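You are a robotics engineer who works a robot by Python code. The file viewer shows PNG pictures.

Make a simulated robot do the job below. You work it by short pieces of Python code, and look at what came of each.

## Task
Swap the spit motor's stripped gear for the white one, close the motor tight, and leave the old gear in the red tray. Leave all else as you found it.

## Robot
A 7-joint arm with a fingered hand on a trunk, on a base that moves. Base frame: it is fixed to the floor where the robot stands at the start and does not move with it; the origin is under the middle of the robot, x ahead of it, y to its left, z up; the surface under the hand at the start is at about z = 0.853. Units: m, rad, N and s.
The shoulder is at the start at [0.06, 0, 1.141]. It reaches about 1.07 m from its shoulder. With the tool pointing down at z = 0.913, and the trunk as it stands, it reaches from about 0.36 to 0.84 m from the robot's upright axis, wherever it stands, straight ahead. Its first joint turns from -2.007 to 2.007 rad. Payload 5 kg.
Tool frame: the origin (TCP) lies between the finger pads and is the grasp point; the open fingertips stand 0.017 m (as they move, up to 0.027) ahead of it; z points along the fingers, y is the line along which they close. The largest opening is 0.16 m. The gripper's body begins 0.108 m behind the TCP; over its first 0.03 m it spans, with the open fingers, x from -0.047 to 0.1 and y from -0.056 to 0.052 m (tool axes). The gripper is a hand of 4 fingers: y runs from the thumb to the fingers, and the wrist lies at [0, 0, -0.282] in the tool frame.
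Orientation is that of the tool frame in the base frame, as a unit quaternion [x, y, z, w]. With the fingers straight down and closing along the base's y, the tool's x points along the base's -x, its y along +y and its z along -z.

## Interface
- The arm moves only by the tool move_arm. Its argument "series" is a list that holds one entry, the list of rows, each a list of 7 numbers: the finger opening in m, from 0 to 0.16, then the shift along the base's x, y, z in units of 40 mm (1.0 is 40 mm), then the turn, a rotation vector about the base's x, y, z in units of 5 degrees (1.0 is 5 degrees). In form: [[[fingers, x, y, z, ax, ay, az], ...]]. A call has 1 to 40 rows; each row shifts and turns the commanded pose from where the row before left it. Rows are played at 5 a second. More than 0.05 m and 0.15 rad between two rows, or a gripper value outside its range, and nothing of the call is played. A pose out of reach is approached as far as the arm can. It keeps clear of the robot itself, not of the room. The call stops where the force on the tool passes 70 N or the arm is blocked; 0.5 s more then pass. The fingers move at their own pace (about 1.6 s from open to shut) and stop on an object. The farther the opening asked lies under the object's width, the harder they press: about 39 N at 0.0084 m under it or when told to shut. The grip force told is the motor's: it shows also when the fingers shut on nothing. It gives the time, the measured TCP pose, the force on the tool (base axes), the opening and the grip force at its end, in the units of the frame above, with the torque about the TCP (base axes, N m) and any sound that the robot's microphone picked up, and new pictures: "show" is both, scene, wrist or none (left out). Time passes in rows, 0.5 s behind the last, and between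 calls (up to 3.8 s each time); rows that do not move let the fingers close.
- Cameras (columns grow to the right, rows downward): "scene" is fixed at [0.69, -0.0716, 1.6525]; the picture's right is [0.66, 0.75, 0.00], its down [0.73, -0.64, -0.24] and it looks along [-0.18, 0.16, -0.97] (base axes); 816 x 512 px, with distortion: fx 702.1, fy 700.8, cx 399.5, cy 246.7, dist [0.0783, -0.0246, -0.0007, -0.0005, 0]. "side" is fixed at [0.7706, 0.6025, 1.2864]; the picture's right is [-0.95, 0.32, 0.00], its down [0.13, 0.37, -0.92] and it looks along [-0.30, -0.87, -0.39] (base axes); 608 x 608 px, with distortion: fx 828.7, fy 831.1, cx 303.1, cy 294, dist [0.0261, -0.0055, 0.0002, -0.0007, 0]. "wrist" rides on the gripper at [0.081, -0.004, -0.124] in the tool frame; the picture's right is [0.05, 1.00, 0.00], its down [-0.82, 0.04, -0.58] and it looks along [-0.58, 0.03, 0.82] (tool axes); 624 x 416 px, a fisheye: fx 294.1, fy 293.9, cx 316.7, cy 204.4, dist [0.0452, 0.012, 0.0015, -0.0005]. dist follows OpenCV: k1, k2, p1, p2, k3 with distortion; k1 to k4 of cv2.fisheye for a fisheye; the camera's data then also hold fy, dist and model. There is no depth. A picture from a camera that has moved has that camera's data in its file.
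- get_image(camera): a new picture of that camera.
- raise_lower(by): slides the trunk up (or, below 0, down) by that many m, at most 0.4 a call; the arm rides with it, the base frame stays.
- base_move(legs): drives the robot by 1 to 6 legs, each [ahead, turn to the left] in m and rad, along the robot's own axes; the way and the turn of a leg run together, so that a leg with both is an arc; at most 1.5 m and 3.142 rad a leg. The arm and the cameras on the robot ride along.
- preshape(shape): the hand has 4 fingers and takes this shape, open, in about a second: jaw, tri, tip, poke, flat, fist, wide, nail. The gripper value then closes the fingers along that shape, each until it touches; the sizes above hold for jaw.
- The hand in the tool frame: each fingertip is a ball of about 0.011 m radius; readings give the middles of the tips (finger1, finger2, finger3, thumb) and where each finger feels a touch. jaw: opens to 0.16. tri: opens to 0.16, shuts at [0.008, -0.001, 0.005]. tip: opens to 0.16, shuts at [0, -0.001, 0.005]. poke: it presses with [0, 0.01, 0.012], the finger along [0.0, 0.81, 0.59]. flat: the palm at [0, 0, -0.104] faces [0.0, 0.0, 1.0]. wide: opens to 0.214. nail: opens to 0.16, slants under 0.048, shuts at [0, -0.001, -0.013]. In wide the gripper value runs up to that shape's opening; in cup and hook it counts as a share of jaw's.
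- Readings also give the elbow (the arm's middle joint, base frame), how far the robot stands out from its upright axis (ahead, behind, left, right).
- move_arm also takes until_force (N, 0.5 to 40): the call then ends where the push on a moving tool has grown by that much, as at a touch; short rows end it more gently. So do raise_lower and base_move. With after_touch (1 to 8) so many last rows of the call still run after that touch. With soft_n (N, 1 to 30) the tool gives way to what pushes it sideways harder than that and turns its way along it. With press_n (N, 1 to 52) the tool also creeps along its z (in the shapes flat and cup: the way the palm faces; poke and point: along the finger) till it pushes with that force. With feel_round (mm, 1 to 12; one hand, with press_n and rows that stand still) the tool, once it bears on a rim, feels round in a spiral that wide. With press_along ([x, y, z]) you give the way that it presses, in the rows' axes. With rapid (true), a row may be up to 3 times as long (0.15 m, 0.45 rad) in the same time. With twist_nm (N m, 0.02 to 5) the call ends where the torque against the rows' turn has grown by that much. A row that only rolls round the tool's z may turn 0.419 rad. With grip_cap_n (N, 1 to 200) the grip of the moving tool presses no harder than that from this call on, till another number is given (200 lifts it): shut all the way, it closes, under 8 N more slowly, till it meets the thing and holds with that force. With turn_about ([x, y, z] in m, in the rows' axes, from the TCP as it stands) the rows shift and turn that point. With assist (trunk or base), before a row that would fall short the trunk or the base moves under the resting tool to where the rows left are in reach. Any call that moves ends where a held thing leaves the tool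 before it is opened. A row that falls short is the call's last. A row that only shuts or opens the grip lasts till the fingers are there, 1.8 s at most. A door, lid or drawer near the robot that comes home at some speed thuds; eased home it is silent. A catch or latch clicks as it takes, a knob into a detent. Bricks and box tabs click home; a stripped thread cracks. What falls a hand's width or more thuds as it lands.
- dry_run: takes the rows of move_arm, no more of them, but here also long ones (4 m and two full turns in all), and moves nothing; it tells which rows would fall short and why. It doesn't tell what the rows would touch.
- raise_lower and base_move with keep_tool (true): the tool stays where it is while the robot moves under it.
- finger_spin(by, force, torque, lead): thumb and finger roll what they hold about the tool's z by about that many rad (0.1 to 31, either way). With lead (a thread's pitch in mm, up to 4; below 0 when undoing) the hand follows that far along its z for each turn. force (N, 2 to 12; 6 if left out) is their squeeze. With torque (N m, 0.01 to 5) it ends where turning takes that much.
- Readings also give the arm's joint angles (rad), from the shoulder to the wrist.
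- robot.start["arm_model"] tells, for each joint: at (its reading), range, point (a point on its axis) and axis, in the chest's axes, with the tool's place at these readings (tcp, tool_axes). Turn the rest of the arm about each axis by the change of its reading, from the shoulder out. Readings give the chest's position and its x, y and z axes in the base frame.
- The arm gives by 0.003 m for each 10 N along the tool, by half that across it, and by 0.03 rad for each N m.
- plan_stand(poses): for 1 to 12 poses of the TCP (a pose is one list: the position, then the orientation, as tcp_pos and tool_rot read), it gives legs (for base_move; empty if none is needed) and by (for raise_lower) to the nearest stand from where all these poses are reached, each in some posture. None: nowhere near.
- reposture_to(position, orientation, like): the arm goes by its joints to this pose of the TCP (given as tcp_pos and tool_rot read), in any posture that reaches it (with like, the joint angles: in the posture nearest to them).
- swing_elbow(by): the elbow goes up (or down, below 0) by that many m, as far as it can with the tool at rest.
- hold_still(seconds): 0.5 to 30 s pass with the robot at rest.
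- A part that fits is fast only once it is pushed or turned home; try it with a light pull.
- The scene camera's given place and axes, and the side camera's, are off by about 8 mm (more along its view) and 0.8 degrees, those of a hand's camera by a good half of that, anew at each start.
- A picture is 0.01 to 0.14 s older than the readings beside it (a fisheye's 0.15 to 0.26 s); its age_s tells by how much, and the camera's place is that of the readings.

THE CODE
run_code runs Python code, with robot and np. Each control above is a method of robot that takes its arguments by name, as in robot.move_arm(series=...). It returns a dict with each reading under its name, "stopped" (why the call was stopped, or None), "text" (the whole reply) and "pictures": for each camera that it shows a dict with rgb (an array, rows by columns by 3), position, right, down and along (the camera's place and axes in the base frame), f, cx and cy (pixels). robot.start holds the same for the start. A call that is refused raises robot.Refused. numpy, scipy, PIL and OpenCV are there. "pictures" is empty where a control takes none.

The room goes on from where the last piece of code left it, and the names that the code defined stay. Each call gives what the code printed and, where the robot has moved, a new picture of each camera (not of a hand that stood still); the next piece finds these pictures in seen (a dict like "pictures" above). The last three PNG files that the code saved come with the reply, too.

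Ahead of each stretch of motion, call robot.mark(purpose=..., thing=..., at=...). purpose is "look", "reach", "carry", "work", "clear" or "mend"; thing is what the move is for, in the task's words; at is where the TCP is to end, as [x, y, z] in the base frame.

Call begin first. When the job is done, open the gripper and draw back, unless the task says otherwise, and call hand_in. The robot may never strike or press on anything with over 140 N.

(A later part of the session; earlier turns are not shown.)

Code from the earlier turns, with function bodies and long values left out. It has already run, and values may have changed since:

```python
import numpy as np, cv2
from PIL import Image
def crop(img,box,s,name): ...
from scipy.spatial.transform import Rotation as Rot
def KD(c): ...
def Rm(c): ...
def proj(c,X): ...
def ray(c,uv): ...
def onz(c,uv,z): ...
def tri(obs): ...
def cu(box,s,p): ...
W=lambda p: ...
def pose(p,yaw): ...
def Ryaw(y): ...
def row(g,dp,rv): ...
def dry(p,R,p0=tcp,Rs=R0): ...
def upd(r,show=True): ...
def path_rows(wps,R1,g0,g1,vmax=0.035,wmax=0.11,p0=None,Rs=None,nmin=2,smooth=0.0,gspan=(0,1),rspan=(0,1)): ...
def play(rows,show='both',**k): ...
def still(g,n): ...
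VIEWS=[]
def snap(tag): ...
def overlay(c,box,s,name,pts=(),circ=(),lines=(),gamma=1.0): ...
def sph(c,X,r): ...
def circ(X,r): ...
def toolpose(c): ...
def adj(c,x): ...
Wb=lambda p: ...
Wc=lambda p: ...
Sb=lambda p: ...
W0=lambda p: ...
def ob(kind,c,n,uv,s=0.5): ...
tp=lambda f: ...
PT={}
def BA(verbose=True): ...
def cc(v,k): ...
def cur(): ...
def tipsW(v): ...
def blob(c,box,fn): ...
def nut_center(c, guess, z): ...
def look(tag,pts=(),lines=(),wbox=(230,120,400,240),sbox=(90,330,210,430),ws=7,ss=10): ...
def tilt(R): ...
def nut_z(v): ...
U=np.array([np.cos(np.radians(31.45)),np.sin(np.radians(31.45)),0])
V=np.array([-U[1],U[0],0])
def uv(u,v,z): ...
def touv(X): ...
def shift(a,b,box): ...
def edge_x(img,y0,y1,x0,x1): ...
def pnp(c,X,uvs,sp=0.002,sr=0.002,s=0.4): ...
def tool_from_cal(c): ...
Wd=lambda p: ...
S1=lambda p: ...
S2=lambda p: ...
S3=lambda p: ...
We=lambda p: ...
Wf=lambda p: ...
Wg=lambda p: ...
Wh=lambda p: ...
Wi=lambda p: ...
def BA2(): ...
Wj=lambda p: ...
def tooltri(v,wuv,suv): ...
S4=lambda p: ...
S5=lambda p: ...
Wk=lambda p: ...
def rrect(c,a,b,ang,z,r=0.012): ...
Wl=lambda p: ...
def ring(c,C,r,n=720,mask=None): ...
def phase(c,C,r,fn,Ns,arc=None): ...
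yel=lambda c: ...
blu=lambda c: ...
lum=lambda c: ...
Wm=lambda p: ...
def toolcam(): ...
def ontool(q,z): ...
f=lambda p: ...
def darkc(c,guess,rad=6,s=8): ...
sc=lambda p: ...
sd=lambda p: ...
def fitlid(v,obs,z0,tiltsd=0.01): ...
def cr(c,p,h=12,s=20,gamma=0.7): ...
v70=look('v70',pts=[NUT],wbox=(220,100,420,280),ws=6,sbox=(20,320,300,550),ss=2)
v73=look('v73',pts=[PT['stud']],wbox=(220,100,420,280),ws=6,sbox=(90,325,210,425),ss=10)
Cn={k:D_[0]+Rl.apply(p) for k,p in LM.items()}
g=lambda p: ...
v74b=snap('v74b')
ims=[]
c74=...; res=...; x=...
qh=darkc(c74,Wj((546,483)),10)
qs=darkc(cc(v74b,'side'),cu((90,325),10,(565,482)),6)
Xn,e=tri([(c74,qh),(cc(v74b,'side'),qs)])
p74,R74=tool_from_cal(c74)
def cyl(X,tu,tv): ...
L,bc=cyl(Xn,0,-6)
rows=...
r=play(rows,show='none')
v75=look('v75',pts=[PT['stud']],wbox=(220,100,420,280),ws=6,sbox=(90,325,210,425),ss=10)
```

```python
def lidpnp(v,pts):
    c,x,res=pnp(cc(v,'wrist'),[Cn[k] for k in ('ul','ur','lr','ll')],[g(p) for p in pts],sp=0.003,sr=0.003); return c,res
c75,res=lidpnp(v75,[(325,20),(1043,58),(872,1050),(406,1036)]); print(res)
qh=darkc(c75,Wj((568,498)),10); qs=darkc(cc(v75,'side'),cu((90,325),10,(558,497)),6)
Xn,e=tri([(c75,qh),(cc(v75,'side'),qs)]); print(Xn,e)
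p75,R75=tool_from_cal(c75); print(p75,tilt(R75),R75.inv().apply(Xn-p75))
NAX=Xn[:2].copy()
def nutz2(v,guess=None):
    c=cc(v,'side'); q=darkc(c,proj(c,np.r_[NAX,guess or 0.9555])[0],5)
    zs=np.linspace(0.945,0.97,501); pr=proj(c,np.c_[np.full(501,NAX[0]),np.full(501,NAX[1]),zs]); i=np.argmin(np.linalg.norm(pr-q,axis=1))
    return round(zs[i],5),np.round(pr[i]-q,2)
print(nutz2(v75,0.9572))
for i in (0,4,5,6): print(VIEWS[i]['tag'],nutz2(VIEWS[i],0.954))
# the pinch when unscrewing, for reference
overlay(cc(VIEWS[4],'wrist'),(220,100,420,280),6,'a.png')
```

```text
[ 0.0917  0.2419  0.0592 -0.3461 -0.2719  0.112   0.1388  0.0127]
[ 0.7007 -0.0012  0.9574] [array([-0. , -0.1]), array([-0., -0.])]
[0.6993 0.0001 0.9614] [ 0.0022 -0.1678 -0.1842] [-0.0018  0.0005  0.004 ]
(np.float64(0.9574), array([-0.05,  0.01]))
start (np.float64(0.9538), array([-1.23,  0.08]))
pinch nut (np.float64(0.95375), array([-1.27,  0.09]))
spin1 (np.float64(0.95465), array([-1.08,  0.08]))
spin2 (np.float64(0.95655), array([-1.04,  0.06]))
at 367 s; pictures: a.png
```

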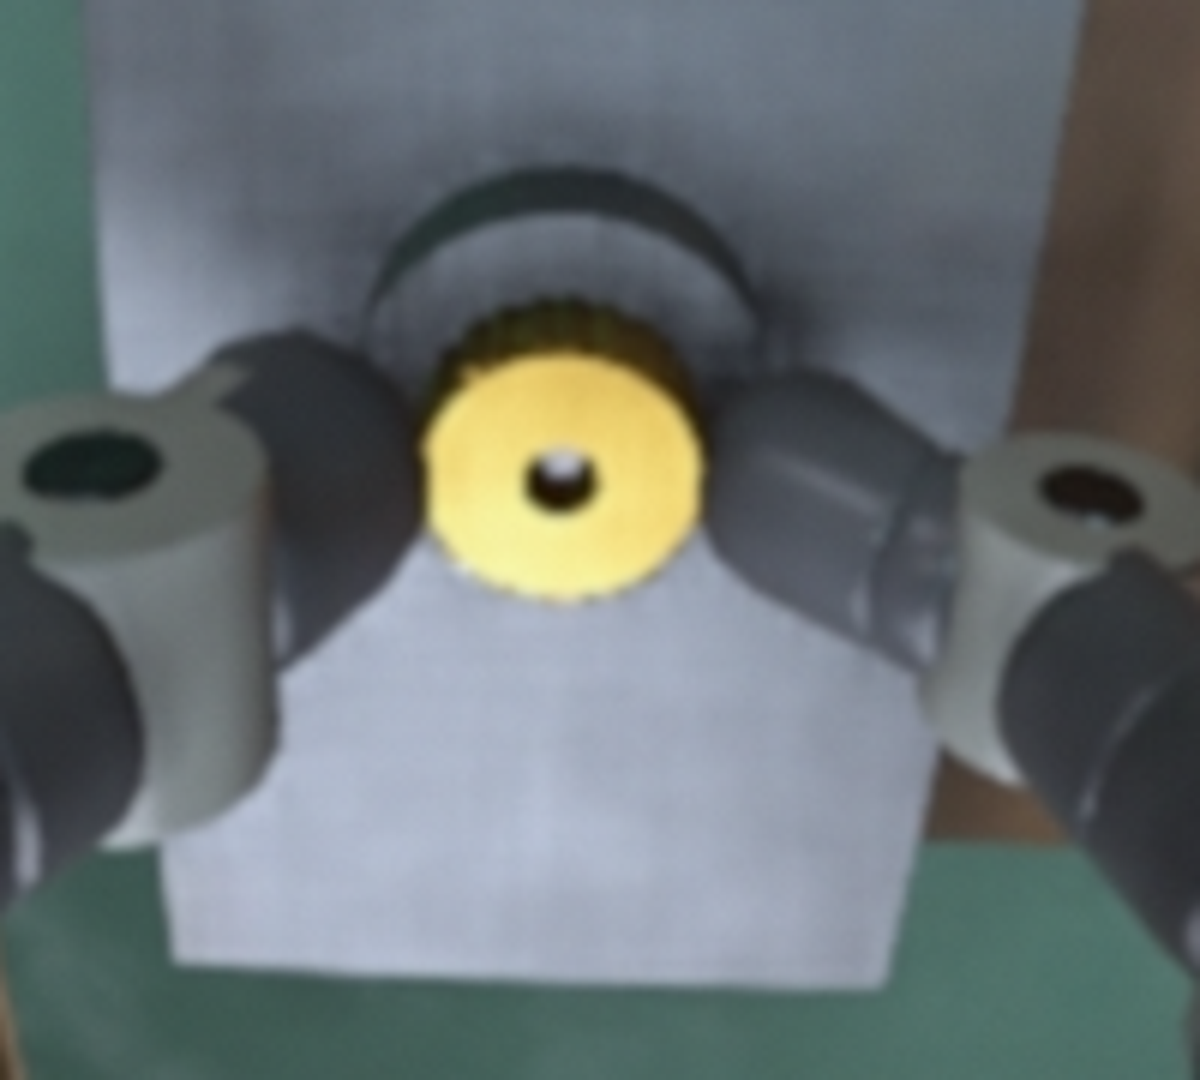

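```python
robot.mark(purpose='work',thing="the spit motor's brass nut",at=[0.7007,-0.0008,0.958])
r=play([row(0.031,(0.0012,-0.0004,-0.0005),(0,0,0))],show='none')
r=upd(robot.finger_spin(by=6.283,force=5,torque=0.1,lead=1.0))
v76=look('v76',pts=[PT['stud']],wbox=(220,100,420,280),ws=6,sbox=(90,325,210,425),ss=10)
print(nutz2(v76,0.9565), tilt(v76['R']))
```

```text
time: 367.4
tcp_pos: [0.7018, -0.0001, 0.9614]
tool_rot: [0.491, 0.871, 0.001, 0.002]
ft_force: [-0.6, 0.8, -0.4]
moment: [0.0, -0.02, -0.02]
grip_width: 0.0293
grasp_force: 0.1
shape: tip
fingertips: [[0.0299, 0.1222, -0.0132], [0.0001, 0.0264, 0.0067], [-0.0306, 0.1236, -0.0151], [0.0004, -0.028, 0.0041]]
joint angles: [0.035, 0.71, 0.051, 1.393, -0.374, 1.216, -0.857]
elbow: [0.3423, -0.0071, 1.4087]
joints allow a turn about the tool's z of: [5.411, -2.443]
trunk travel left (down, up): [-0.75, 0.24]
robot x, y, heading: [0.0027, 0.0005, 0.001]
stands out: [0.842, 0.302, 0.345, 0.345]
chest position: [-0.0003, -0.0001, 1.141]
chest axes: [[1.0, 0.0, -0.0003], [0.0, 1.0, 0.0], [0.0003, 0.0, 1.0]]
time: 388.4
tcp_pos: [0.6999, -0.0013, 0.9599]
tool_rot: [0.872, -0.489, 0.003, -0.001]
ft_force: [-0.6, -0.3, 0.9]
mean force: [-0.17, -0.19, 0.21]
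moment: [-0.02, -0.05, 0.03]
grip_width: 0.03
grasp_force: 0.2
shape: tip
fingertips: [[0.0292, 0.123, -0.0131], [0.0001, 0.0264, 0.0067], [-0.0302, 0.1219, -0.0121], [-0.0005, -0.029, 0.0056]]
joint angles: [-0.668, 1.094, -1.234, 1.403, 0.555, 1.614, 1.517]
elbow: [0.3572, 0.1887, 1.3044]
trunk travel left (down, up): [-0.75, 0.24]
robot x, y, heading: [0.0027, 0.0005, 0.001]
stands out: [0.778, 0.302, 0.345, 0.345]
chest position: [-0.0, -0.0005, 1.1389]
chest axes: [[1.0, 0.0, -0.0001], [0.0, 1.0, -0.0001], [0.0001, 0.0001, 1.0]]
fingers rolled: 6.283
strokes: 3
v76 [ 0.7009 -0.0018  0.9603] [ 0.8723 -0.489   0.0027 -0.0025]
(np.float64(0.9563), array([ 0.05, -0.02])) [ -0.6492  -0.155  179.9975]
at 388 s; pictures: scene, wrist, side, a.png, b.png
```

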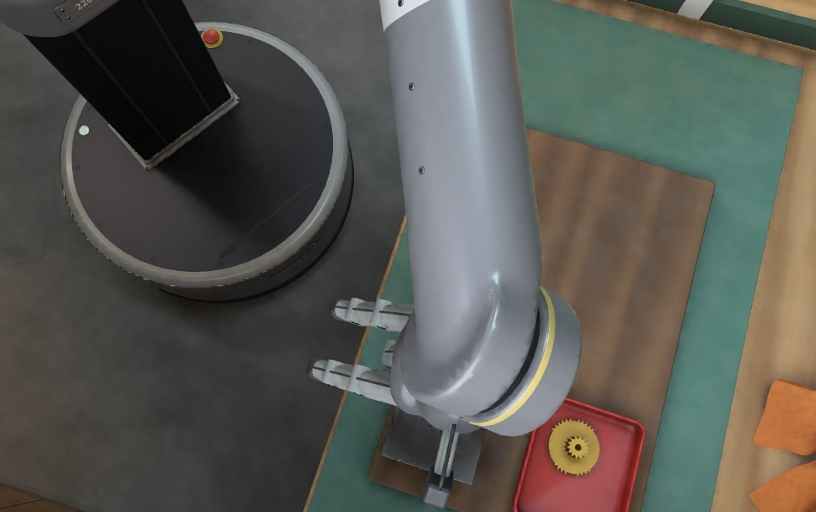

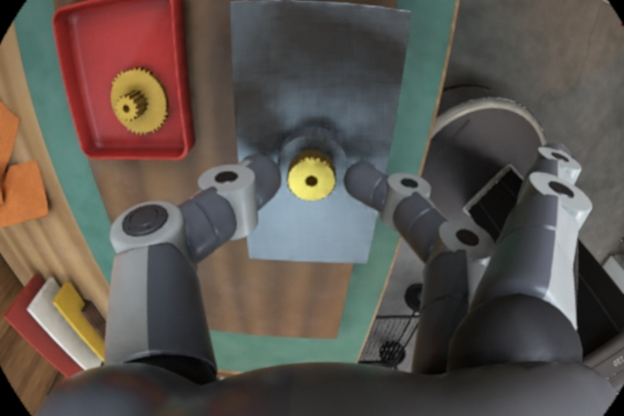

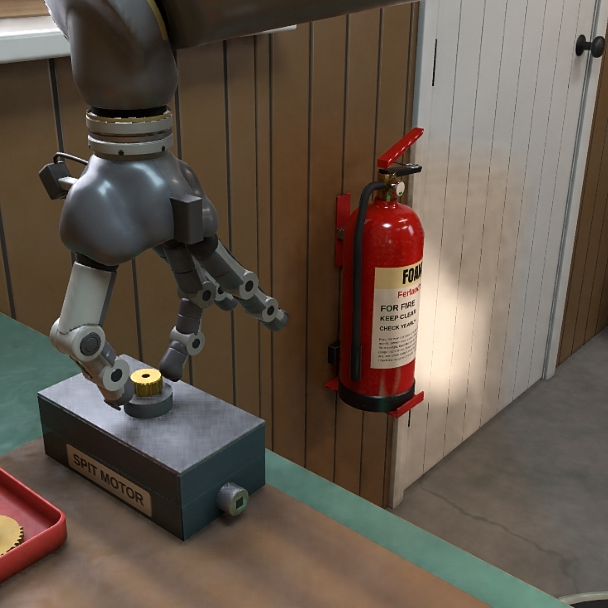

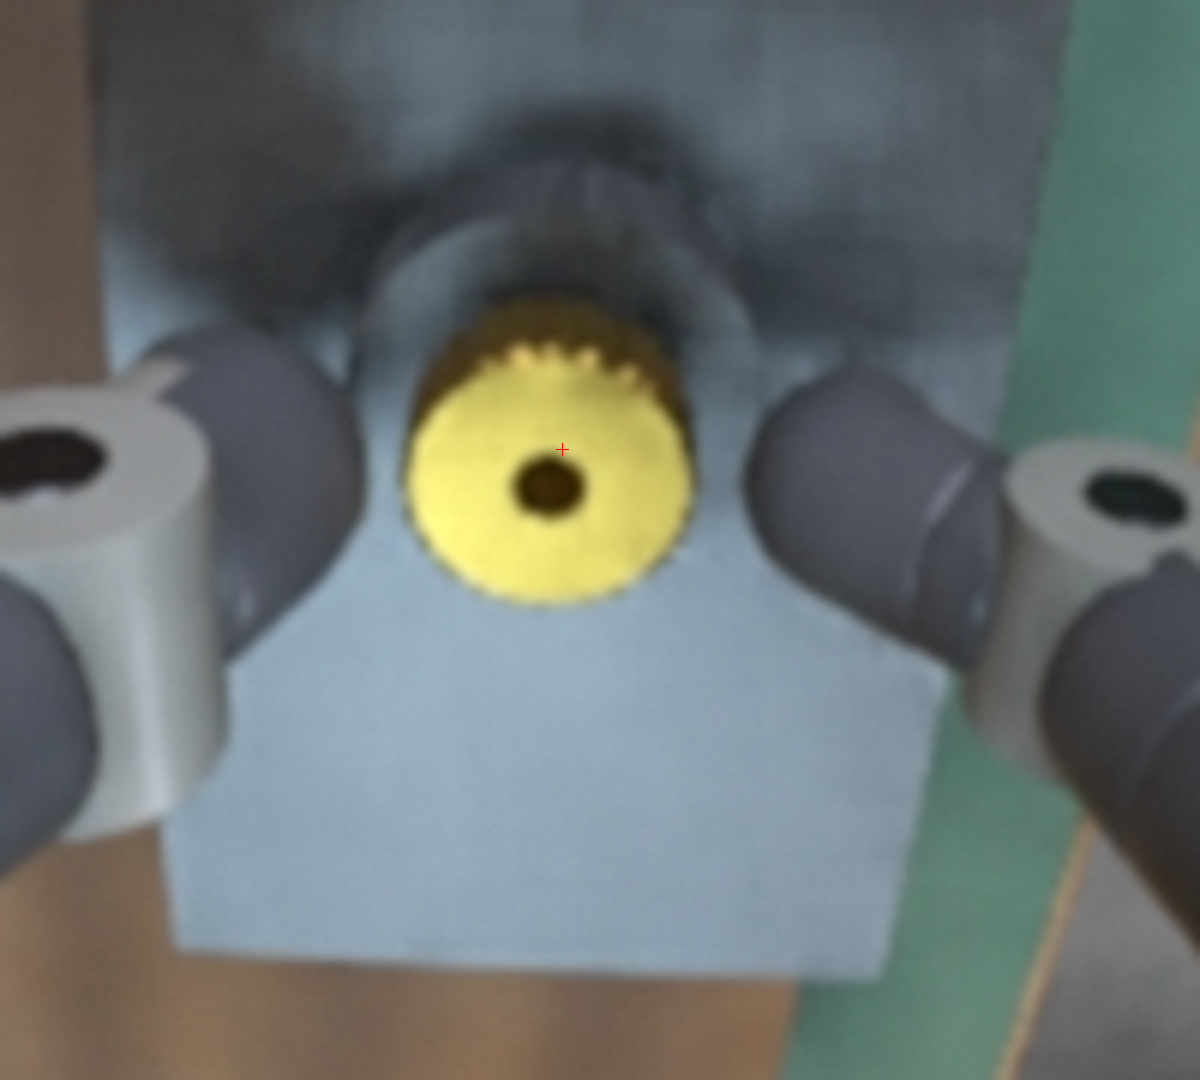

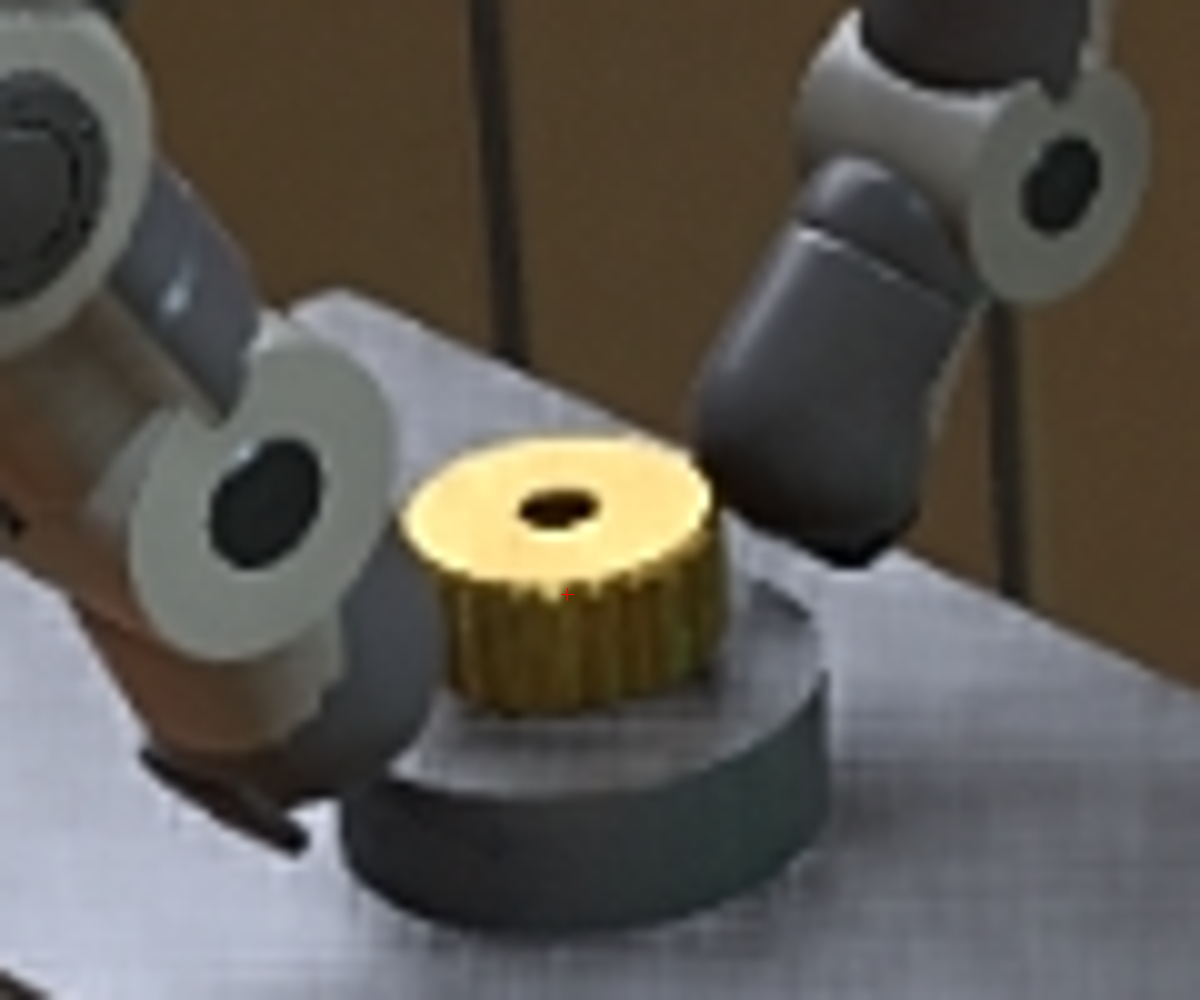

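```python
w=np.array([0.5,0.9,1,1,1,1,1,1,0.9,0.5]); w=w/w.sum()
r=play([row(0.031,(0,0,0),(0,0,np.pi*k)) for k in w],show='none')
v77=look('v77',pts=[PT['stud']],wbox=(220,100,420,280),ws=6,sbox=(90,325,210,425),ss=10)
q=darkc(cc(v77,'wrist'),Wj((558,488)),10); print(ontool(q,v77['p'][2]-0.9563),nutz2(v77,0.9563),tilt(v77['R']))
```

```text
time: 390.8
tcp_pos: [0.7008, -0.0012, 0.9618]
tool_rot: [0.487, 0.873, 0.0, -0.001]
ft_force: [-0.5, -0.3, -0.8]
moment: [-0.01, -0.02, 0.04]
grip_width: 0.03
grasp_force: 0.1
shape: tip
fingertips: [[0.0299, 0.1236, -0.0135], [0.0001, 0.0264, 0.0067], [-0.0301, 0.1231, -0.0132], [-0.0005, -0.029, 0.0056]]
joint angles: [-0.293, 0.757, -0.463, 1.391, 0.003, 1.269, -1.134]
elbow: [0.3443, 0.0692, 1.3948]
joints allow a turn about the tool's z of: [5.411, -2.269]
trunk travel left (down, up): [-0.75, 0.24]
robot x, y, heading: [0.0027, 0.0005, 0.001]
stands out: [0.839, 0.302, 0.345, 0.345]
chest position: [-0.0003, 0.001, 1.1407]
chest axes: [[1.0, 0.0, 0.0], [0.0, 1.0, -0.0004], [0.0, 0.0004, 1.0]]
v77 [ 0.6998 -0.0017  0.9606] [ 0.4876  0.8731 -0.0011 -0.0014]
[0.0002 0.0016 0.0043] (np.float64(0.9563), array([ 0.05, -0.02])) [-0.0324  0.207   0.1834]
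at 391 s; pictures: scene, wrist, side, a.png, b.png
```

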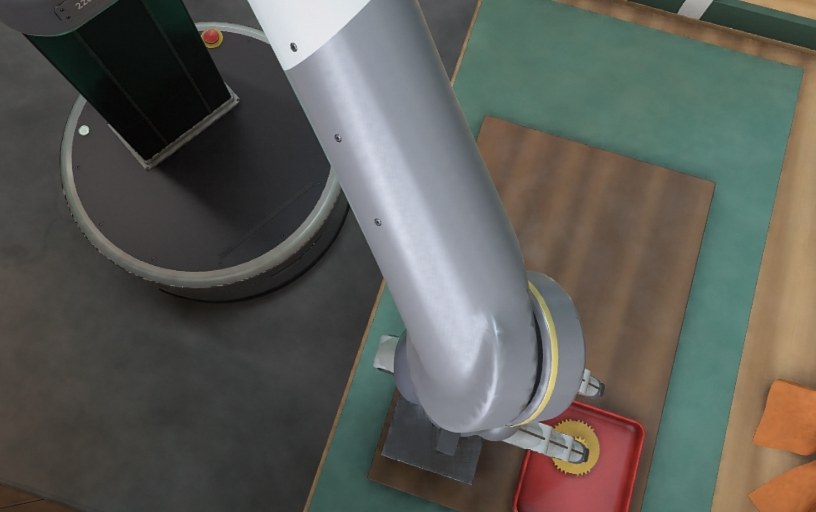

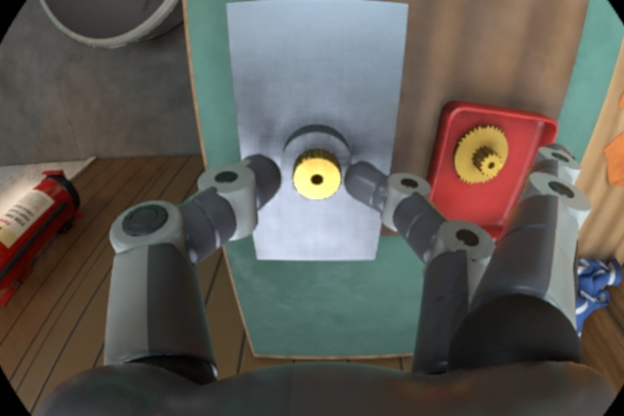

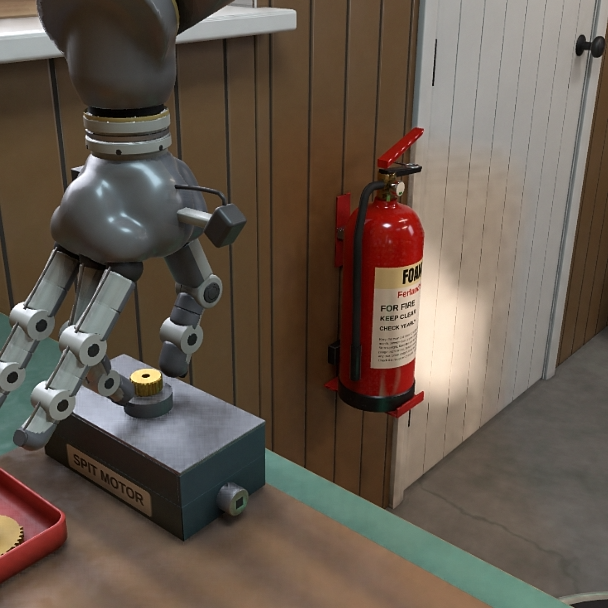

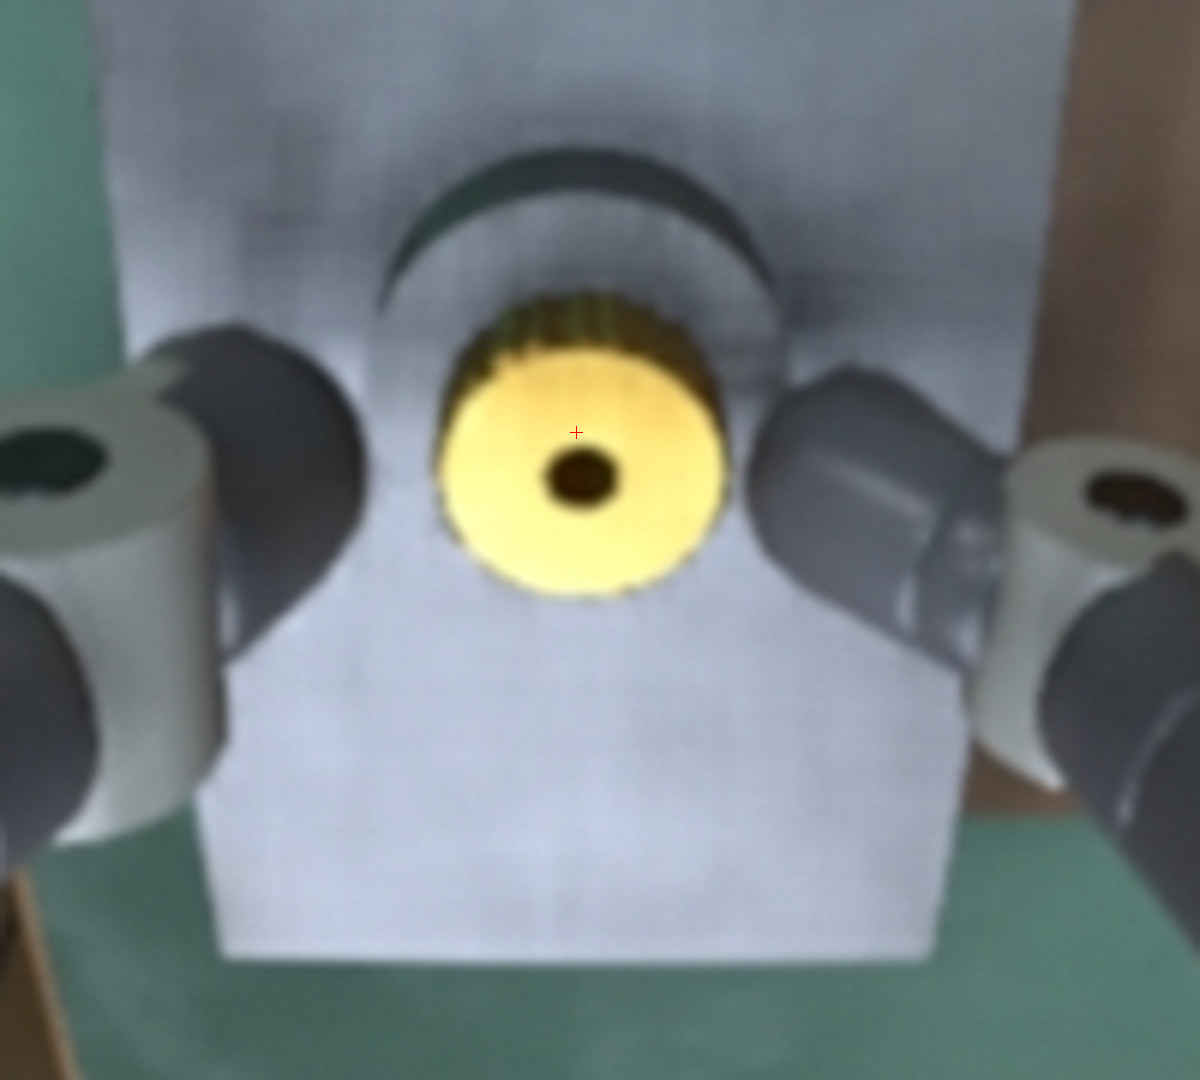

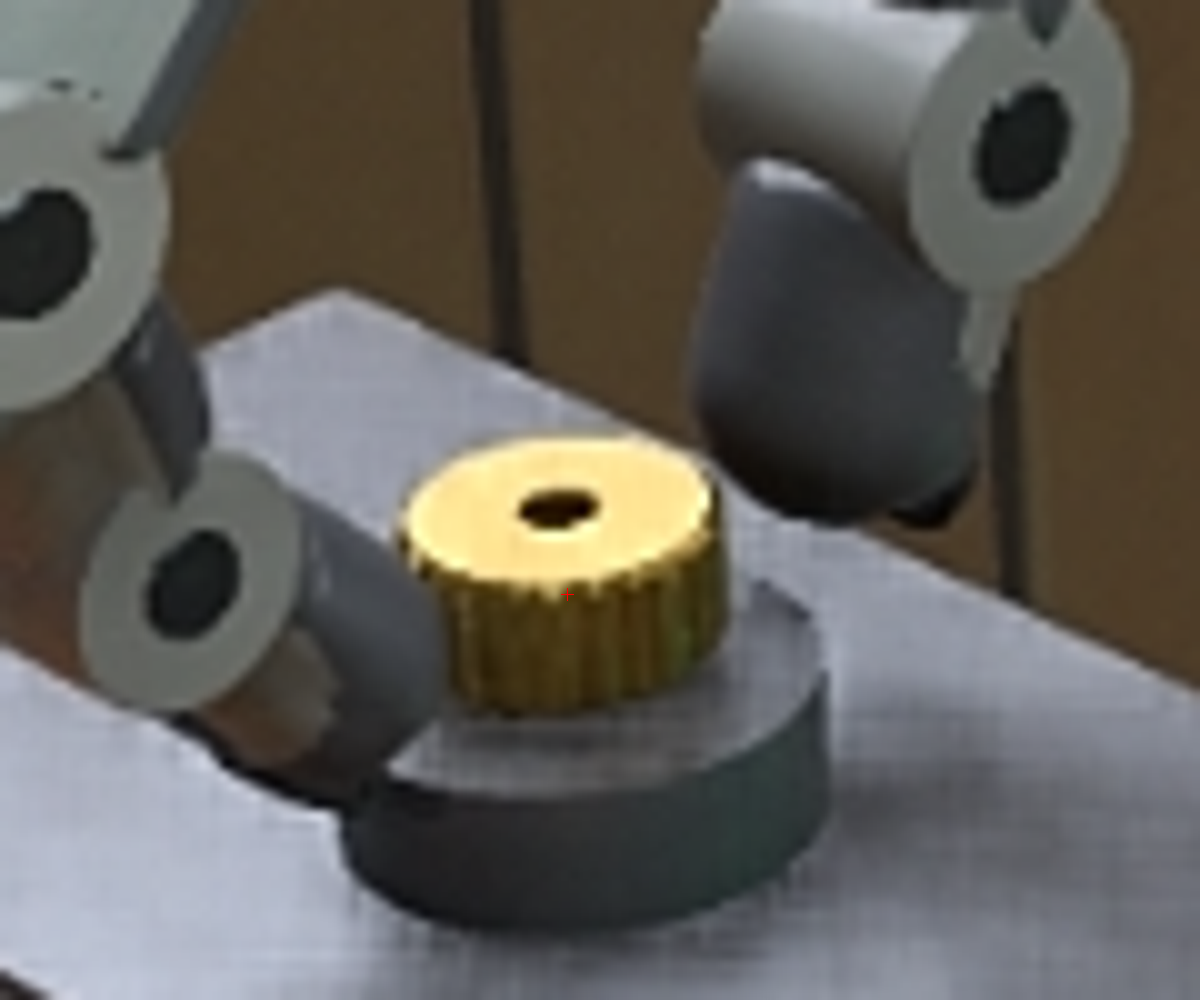

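```python
v78=look('v78',pts=[PT['stud']],wbox=(220,100,420,280),ws=6,sbox=(90,325,210,425),ss=4)
q=darkc(cc(v78,'wrist'),Wj((570,480)),10); print(ontool(q,v78['p'][2]-0.9563),nutz2(v78,0.9563),tilt(v78['R']))
print(robot.start['arm_model'])
```

```text
v78 [ 0.6998 -0.0017  0.9606] [ 0.4876  0.8731 -0.0011 -0.0014]
[0.0002 0.0016 0.0043] (np.float64(0.9563), array([ 0.05, -0.02])) [-0.0324  0.207   0.1834]
{'at': [-0.16685, 0.24871, 0.3283, 1.85267, -0.43389, 1.24006, -1.38317], 'range': [[-1.95477, 1.95477], [-0.31416, 2.70526], [-2.56563, 2.56563], [0.03491, 2.56563], [-2.86234, 2.86234], [-2.86234, 2.86234], [-3.00197, 3.00197]], 'point': [[0.06, -0.0001, -0.0999], [0.06, -0.0001, 0.0001], [0.0881, 0.0046, 0.1126], [0.1875, 0.0342, 0.3658], [0.3005, 0.0963, 0.338], [0.501, 0.214, 0.2061], [0.501, 0.2141, 0.1361]], 'axis': [[0.0, 0.0001, -1.0], [-0.166, 0.9861, 0.0001], [0.2428, 0.0408, 0.9692], [-0.4652, 0.8816, 0.0795], [0.7501, 0.4403, -0.4934], [-0.1614, 0.851, -0.4997], [0.0001, 0.0006, -1.0]], 'slides': [False, False, False, False, False, False, False], 'tcp': [0.501, 0.2142, -0.0756], 'tool_axes': [[-1.0, 0.0, -0.0001], [0.0, 1.0, 0.0006], [0.0001, 0.0006, -1.0]]}
at 391 s; pictures: a.png, b.png
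```

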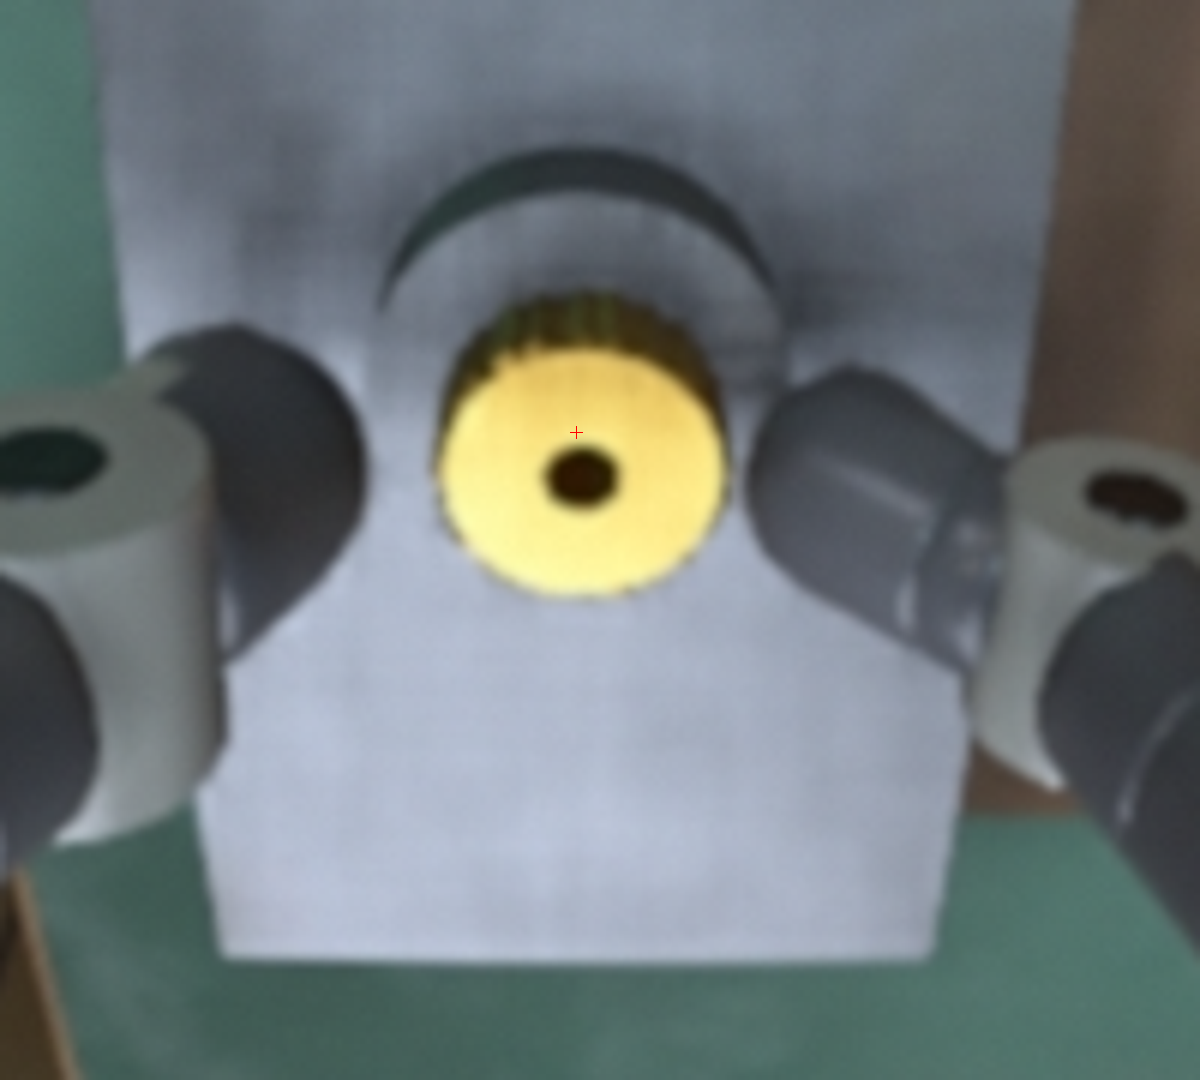

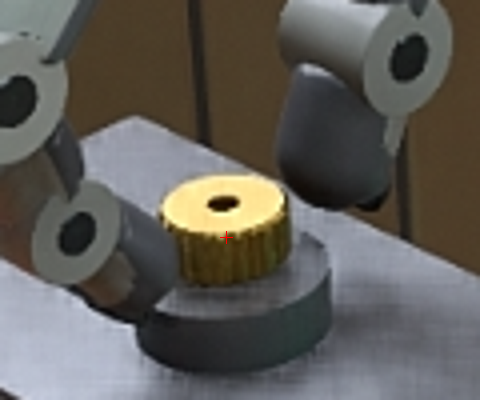

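```python
r=upd(robot.finger_spin(by=22,force=6,torque=0.1,lead=1.0))
v79=look('v79',pts=[PT['stud']],wbox=(220,100,420,280),ws=6,sbox=(90,325,210,425),ss=10)
print(nutz2(v79,0.954), tilt(v79['R']))
```

```text
time: 455.5
tcp_pos: [0.7029, -0.0001, 0.9589]
tool_rot: [-0.098, 0.995, -0.002, -0.002]
ft_force: [-0.5, 0.1, 0.3]
mean force: [0.53, 0.13, 0.91]
moment: [0.02, 0.01, -0.01]
grip_width: 0.0288
grasp_force: 0.1
shape: tip
fingertips: [[0.0297, 0.1241, -0.0142], [0.0001, 0.0264, 0.0067], [-0.03, 0.12, -0.0105], [0.0002, -0.0264, 0.004]]
joint angles: [-0.688, 1.573, -1.805, 1.388, 0.794, 2.262, 3.005]
elbow: [0.383, 0.2165, 1.1494]
trunk travel left (down, up): [-0.75, 0.24]
robot x, y, heading: [0.0027, 0.0005, 0.001]
stands out: [0.761, 0.302, 0.345, 0.345]
chest position: [0.0001, 0.0008, 1.1432]
chest axes: [[1.0, 0.0, -0.0001], [0.0, 1.0, -0.0001], [0.0001, 0.0001, 1.0]]
fingers rolled: 20.769
strokes: 7
v79 [ 0.7011 -0.0017  0.957 ] [-0.0973  0.9952 -0.0031 -0.0004]
(np.float64(0.9548), array([ 0.66, -0.05])) [-0.3074  0.2349 69.7176]
at 456 s; pictures: scene, wrist, side, a.png, b.png
```

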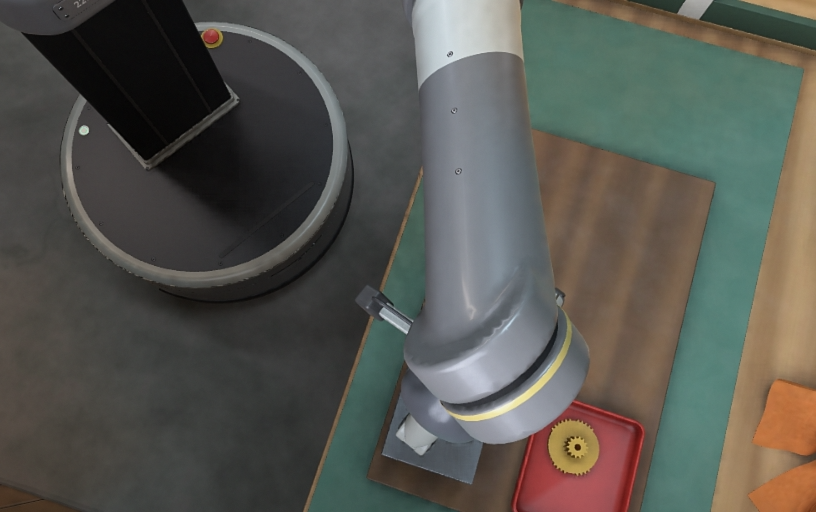

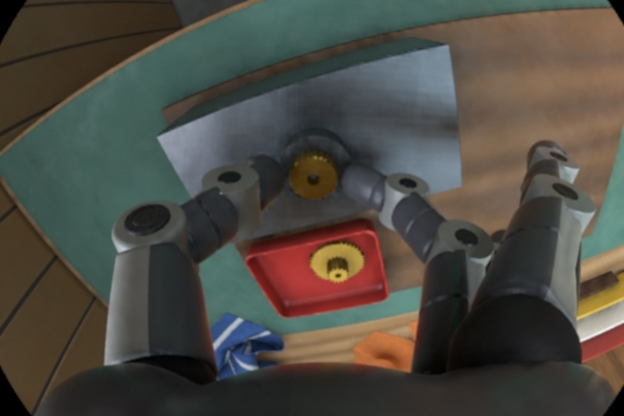

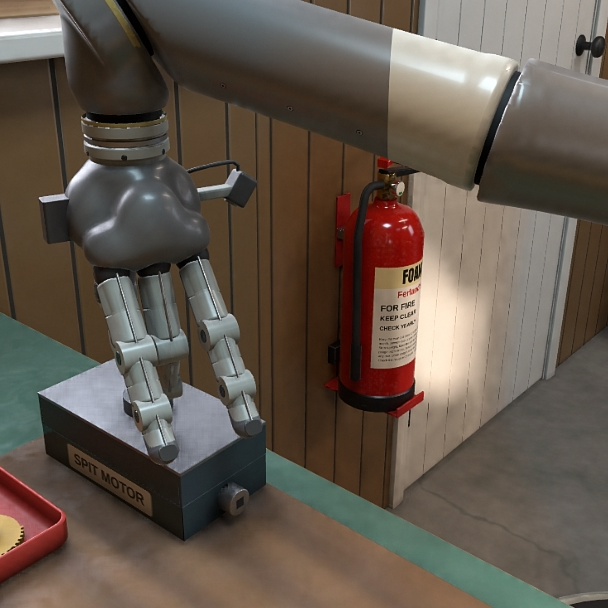

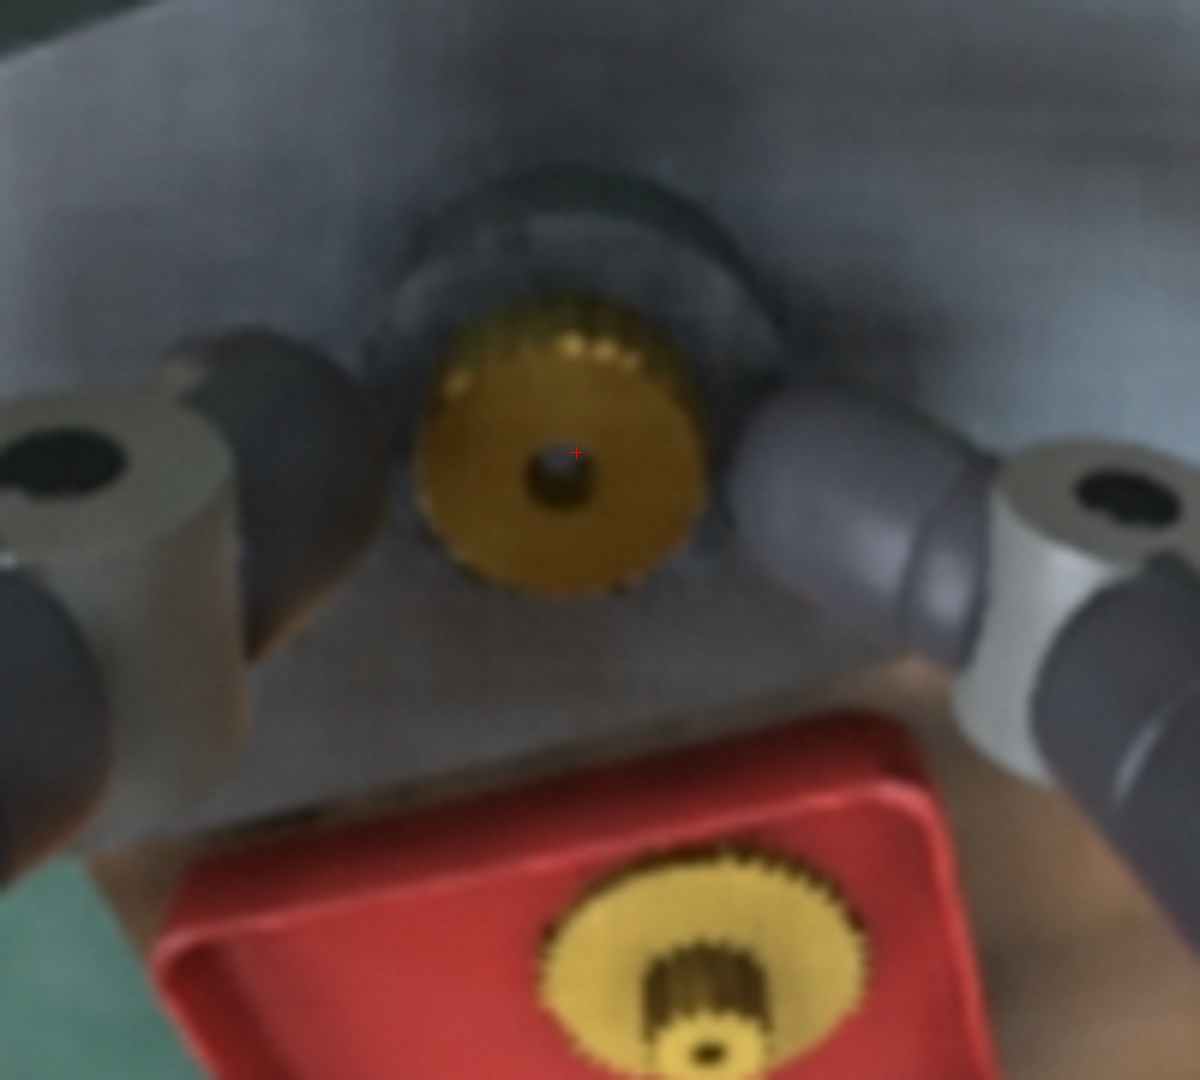

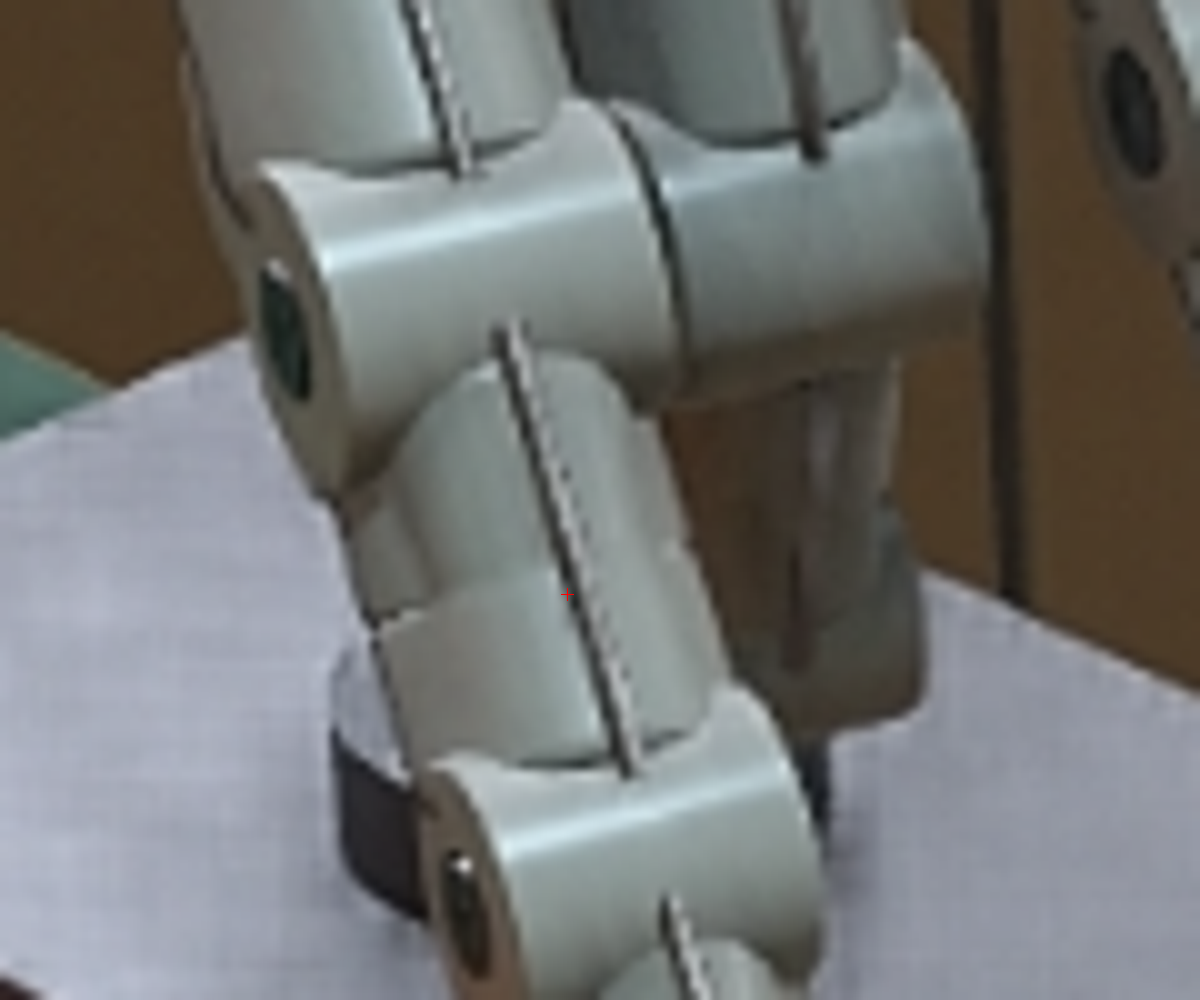

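```python
print(r['stopped'], [k for k in r.keys()])
w=np.array([0.4,0.8]+[1]*13+[0.8,0.4]); w=w/w.sum()
rows=[row(0.034,(0,0,0),(0,0,np.radians(290.3)*k)) for k in w]
print(np.radians(290.3)*w.max())
print(robot.dry_run(series=[rows])['text'])
ims=[]
for vv in (VIEWS[3],v79):
    a=cc(vv,'wrist')['rgb'][145:207,282:342]; a=(255*(a/255.)**0.7).astype(np.uint8); ims.append(np.array(Image.fromarray(a).resize((600,620),Image.BICUBIC)))
Image.fromarray(np.hstack(ims)).save('a.png')
```

```text
None ['stopped', 'text', 'time', 'tcp_pos', 'tool_rot', 'ft_force', 'mean force', 'moment', 'grip_width', 'grasp_force', 'shape', 'fingertips', 'joint angles', 'elbow', 'trunk travel left (down, up)', 'robot x, y, heading', 'stands out', 'chest position', 'chest axes', 'fingers rolled', 'strokes', 'pictures']
0.32900589730776225
every row is in reach
fingertips at the last pose, as now bent (base frame): [[0.793, 0.089, 0.972], [0.725, 0.013, 0.951], [0.821, 0.036, 0.968], [0.679, -0.015, 0.955]]
at 456 s; pictures: scene, wrist, side, a.png
```

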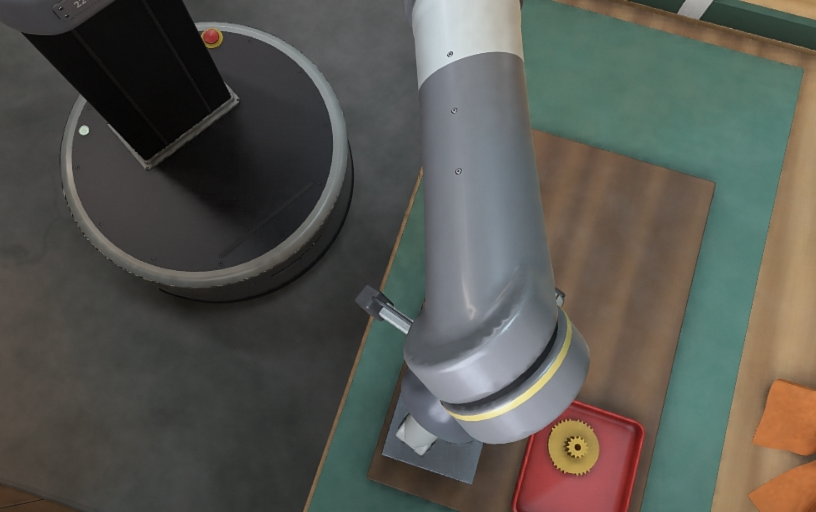

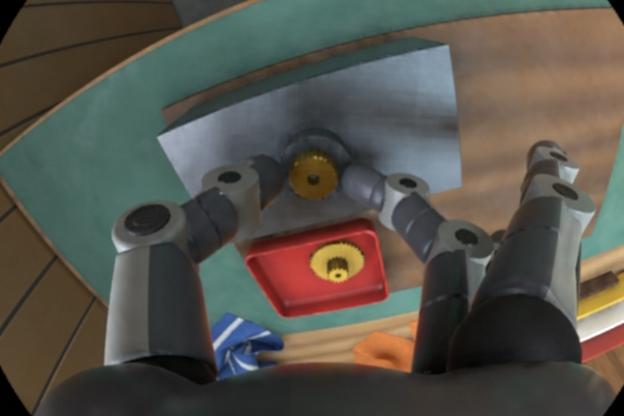

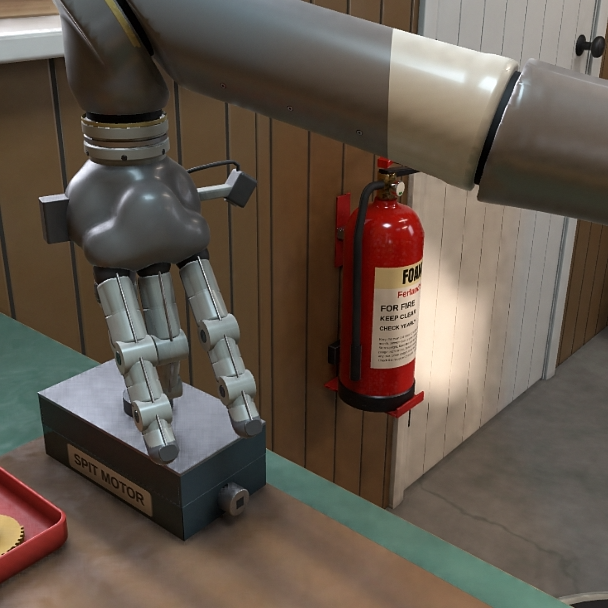

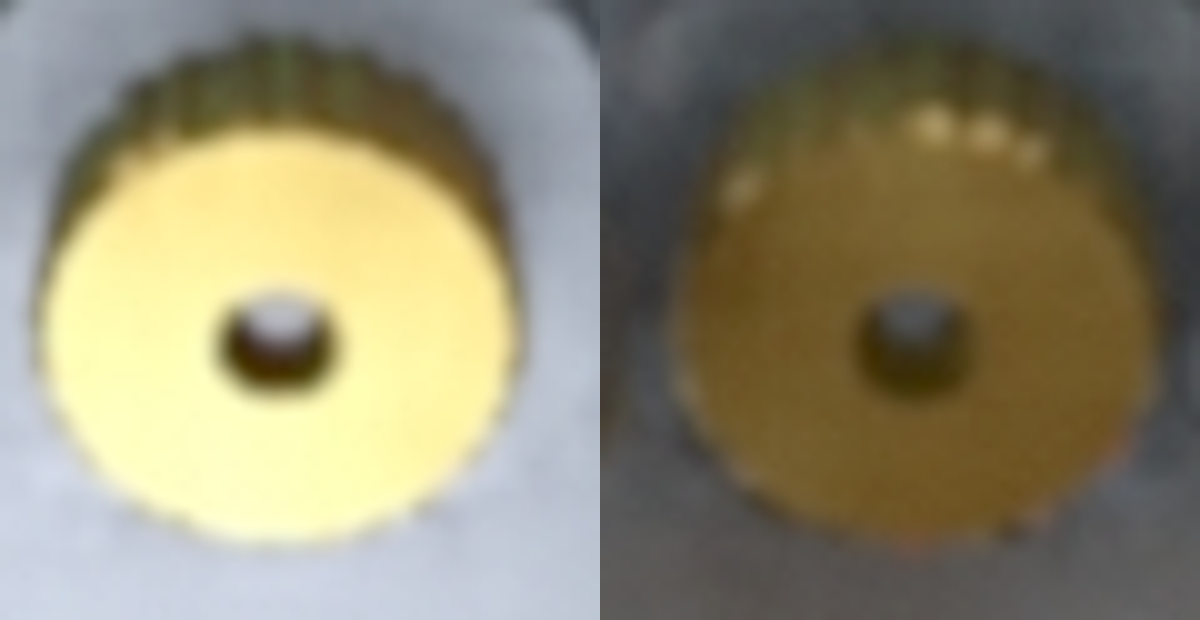

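```python
n=len(w)
gs=[0.038]*(n-3)+[0.032]*3
dz=np.zeros(n); dz[0]=0.001; dz[1]=0.001; dz[-3:]=-0.0005
rows=[row(gs[i],(0,0,dz[i]),(0,0,np.radians(290.3)*w[i])) for i in range(n)]+still(0.032,1)
r=play(rows,show='none')
v80=look('v80',pts=[PT['stud']],wbox=(220,100,420,280),ws=6,sbox=(90,325,210,425),ss=10)
q=darkc(cc(v80,'wrist'),Wj((560,485)),10); print(ontool(q,v80['p'][2]-0.9535),nutz2(v80,0.9535),tilt(v80['R']))
overlay(cc(VIEWS[3],'side'),(90,325,210,425),10,'c.png',[PT['stud']])
```

```text
time: 459.4
tcp_pos: [0.703, -0.0002, 0.9579]
tool_rot: [0.488, 0.873, -0.002, -0.004]
ft_force: [-0.8, -1.1, -0.3]
moment: [-0.05, -0.03, 0.01]
grip_width: 0.0335
grasp_force: 0.0
shape: tip
fingertips: [[0.0298, 0.1251, -0.015], [0.0004, 0.0268, 0.0057], [-0.0304, 0.122, -0.0121], [0.0001, -0.0295, 0.0042]]
joint angles: [-0.398, 0.819, -0.642, 1.377, 0.138, 1.321, -1.239]
elbow: [0.3506, 0.0932, 1.3838]
joints allow a turn about the tool's z of: [5.411, -2.269]
trunk travel left (down, up): [-0.75, 0.24]
robot x, y, heading: [0.0027, 0.0005, 0.001]
stands out: [0.841, 0.302, 0.345, 0.345]
chest position: [0.0001, 0.0006, 1.1422]
chest axes: [[1.0, 0.0, -0.0001], [0.0, 1.0, -0.0002], [0.0001, 0.0002, 1.0]]
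v80 [ 0.7019 -0.0003  0.9581] [ 0.488   0.8728 -0.002  -0.0034]
[-0.0002 -0.0019  0.0046] (np.float64(0.95345), array([-0.83,  0.06])) [-0.006   0.4477  0.1344]
at 459 s; pictures: scene, wrist, side, a.png, b.png, c.png
```

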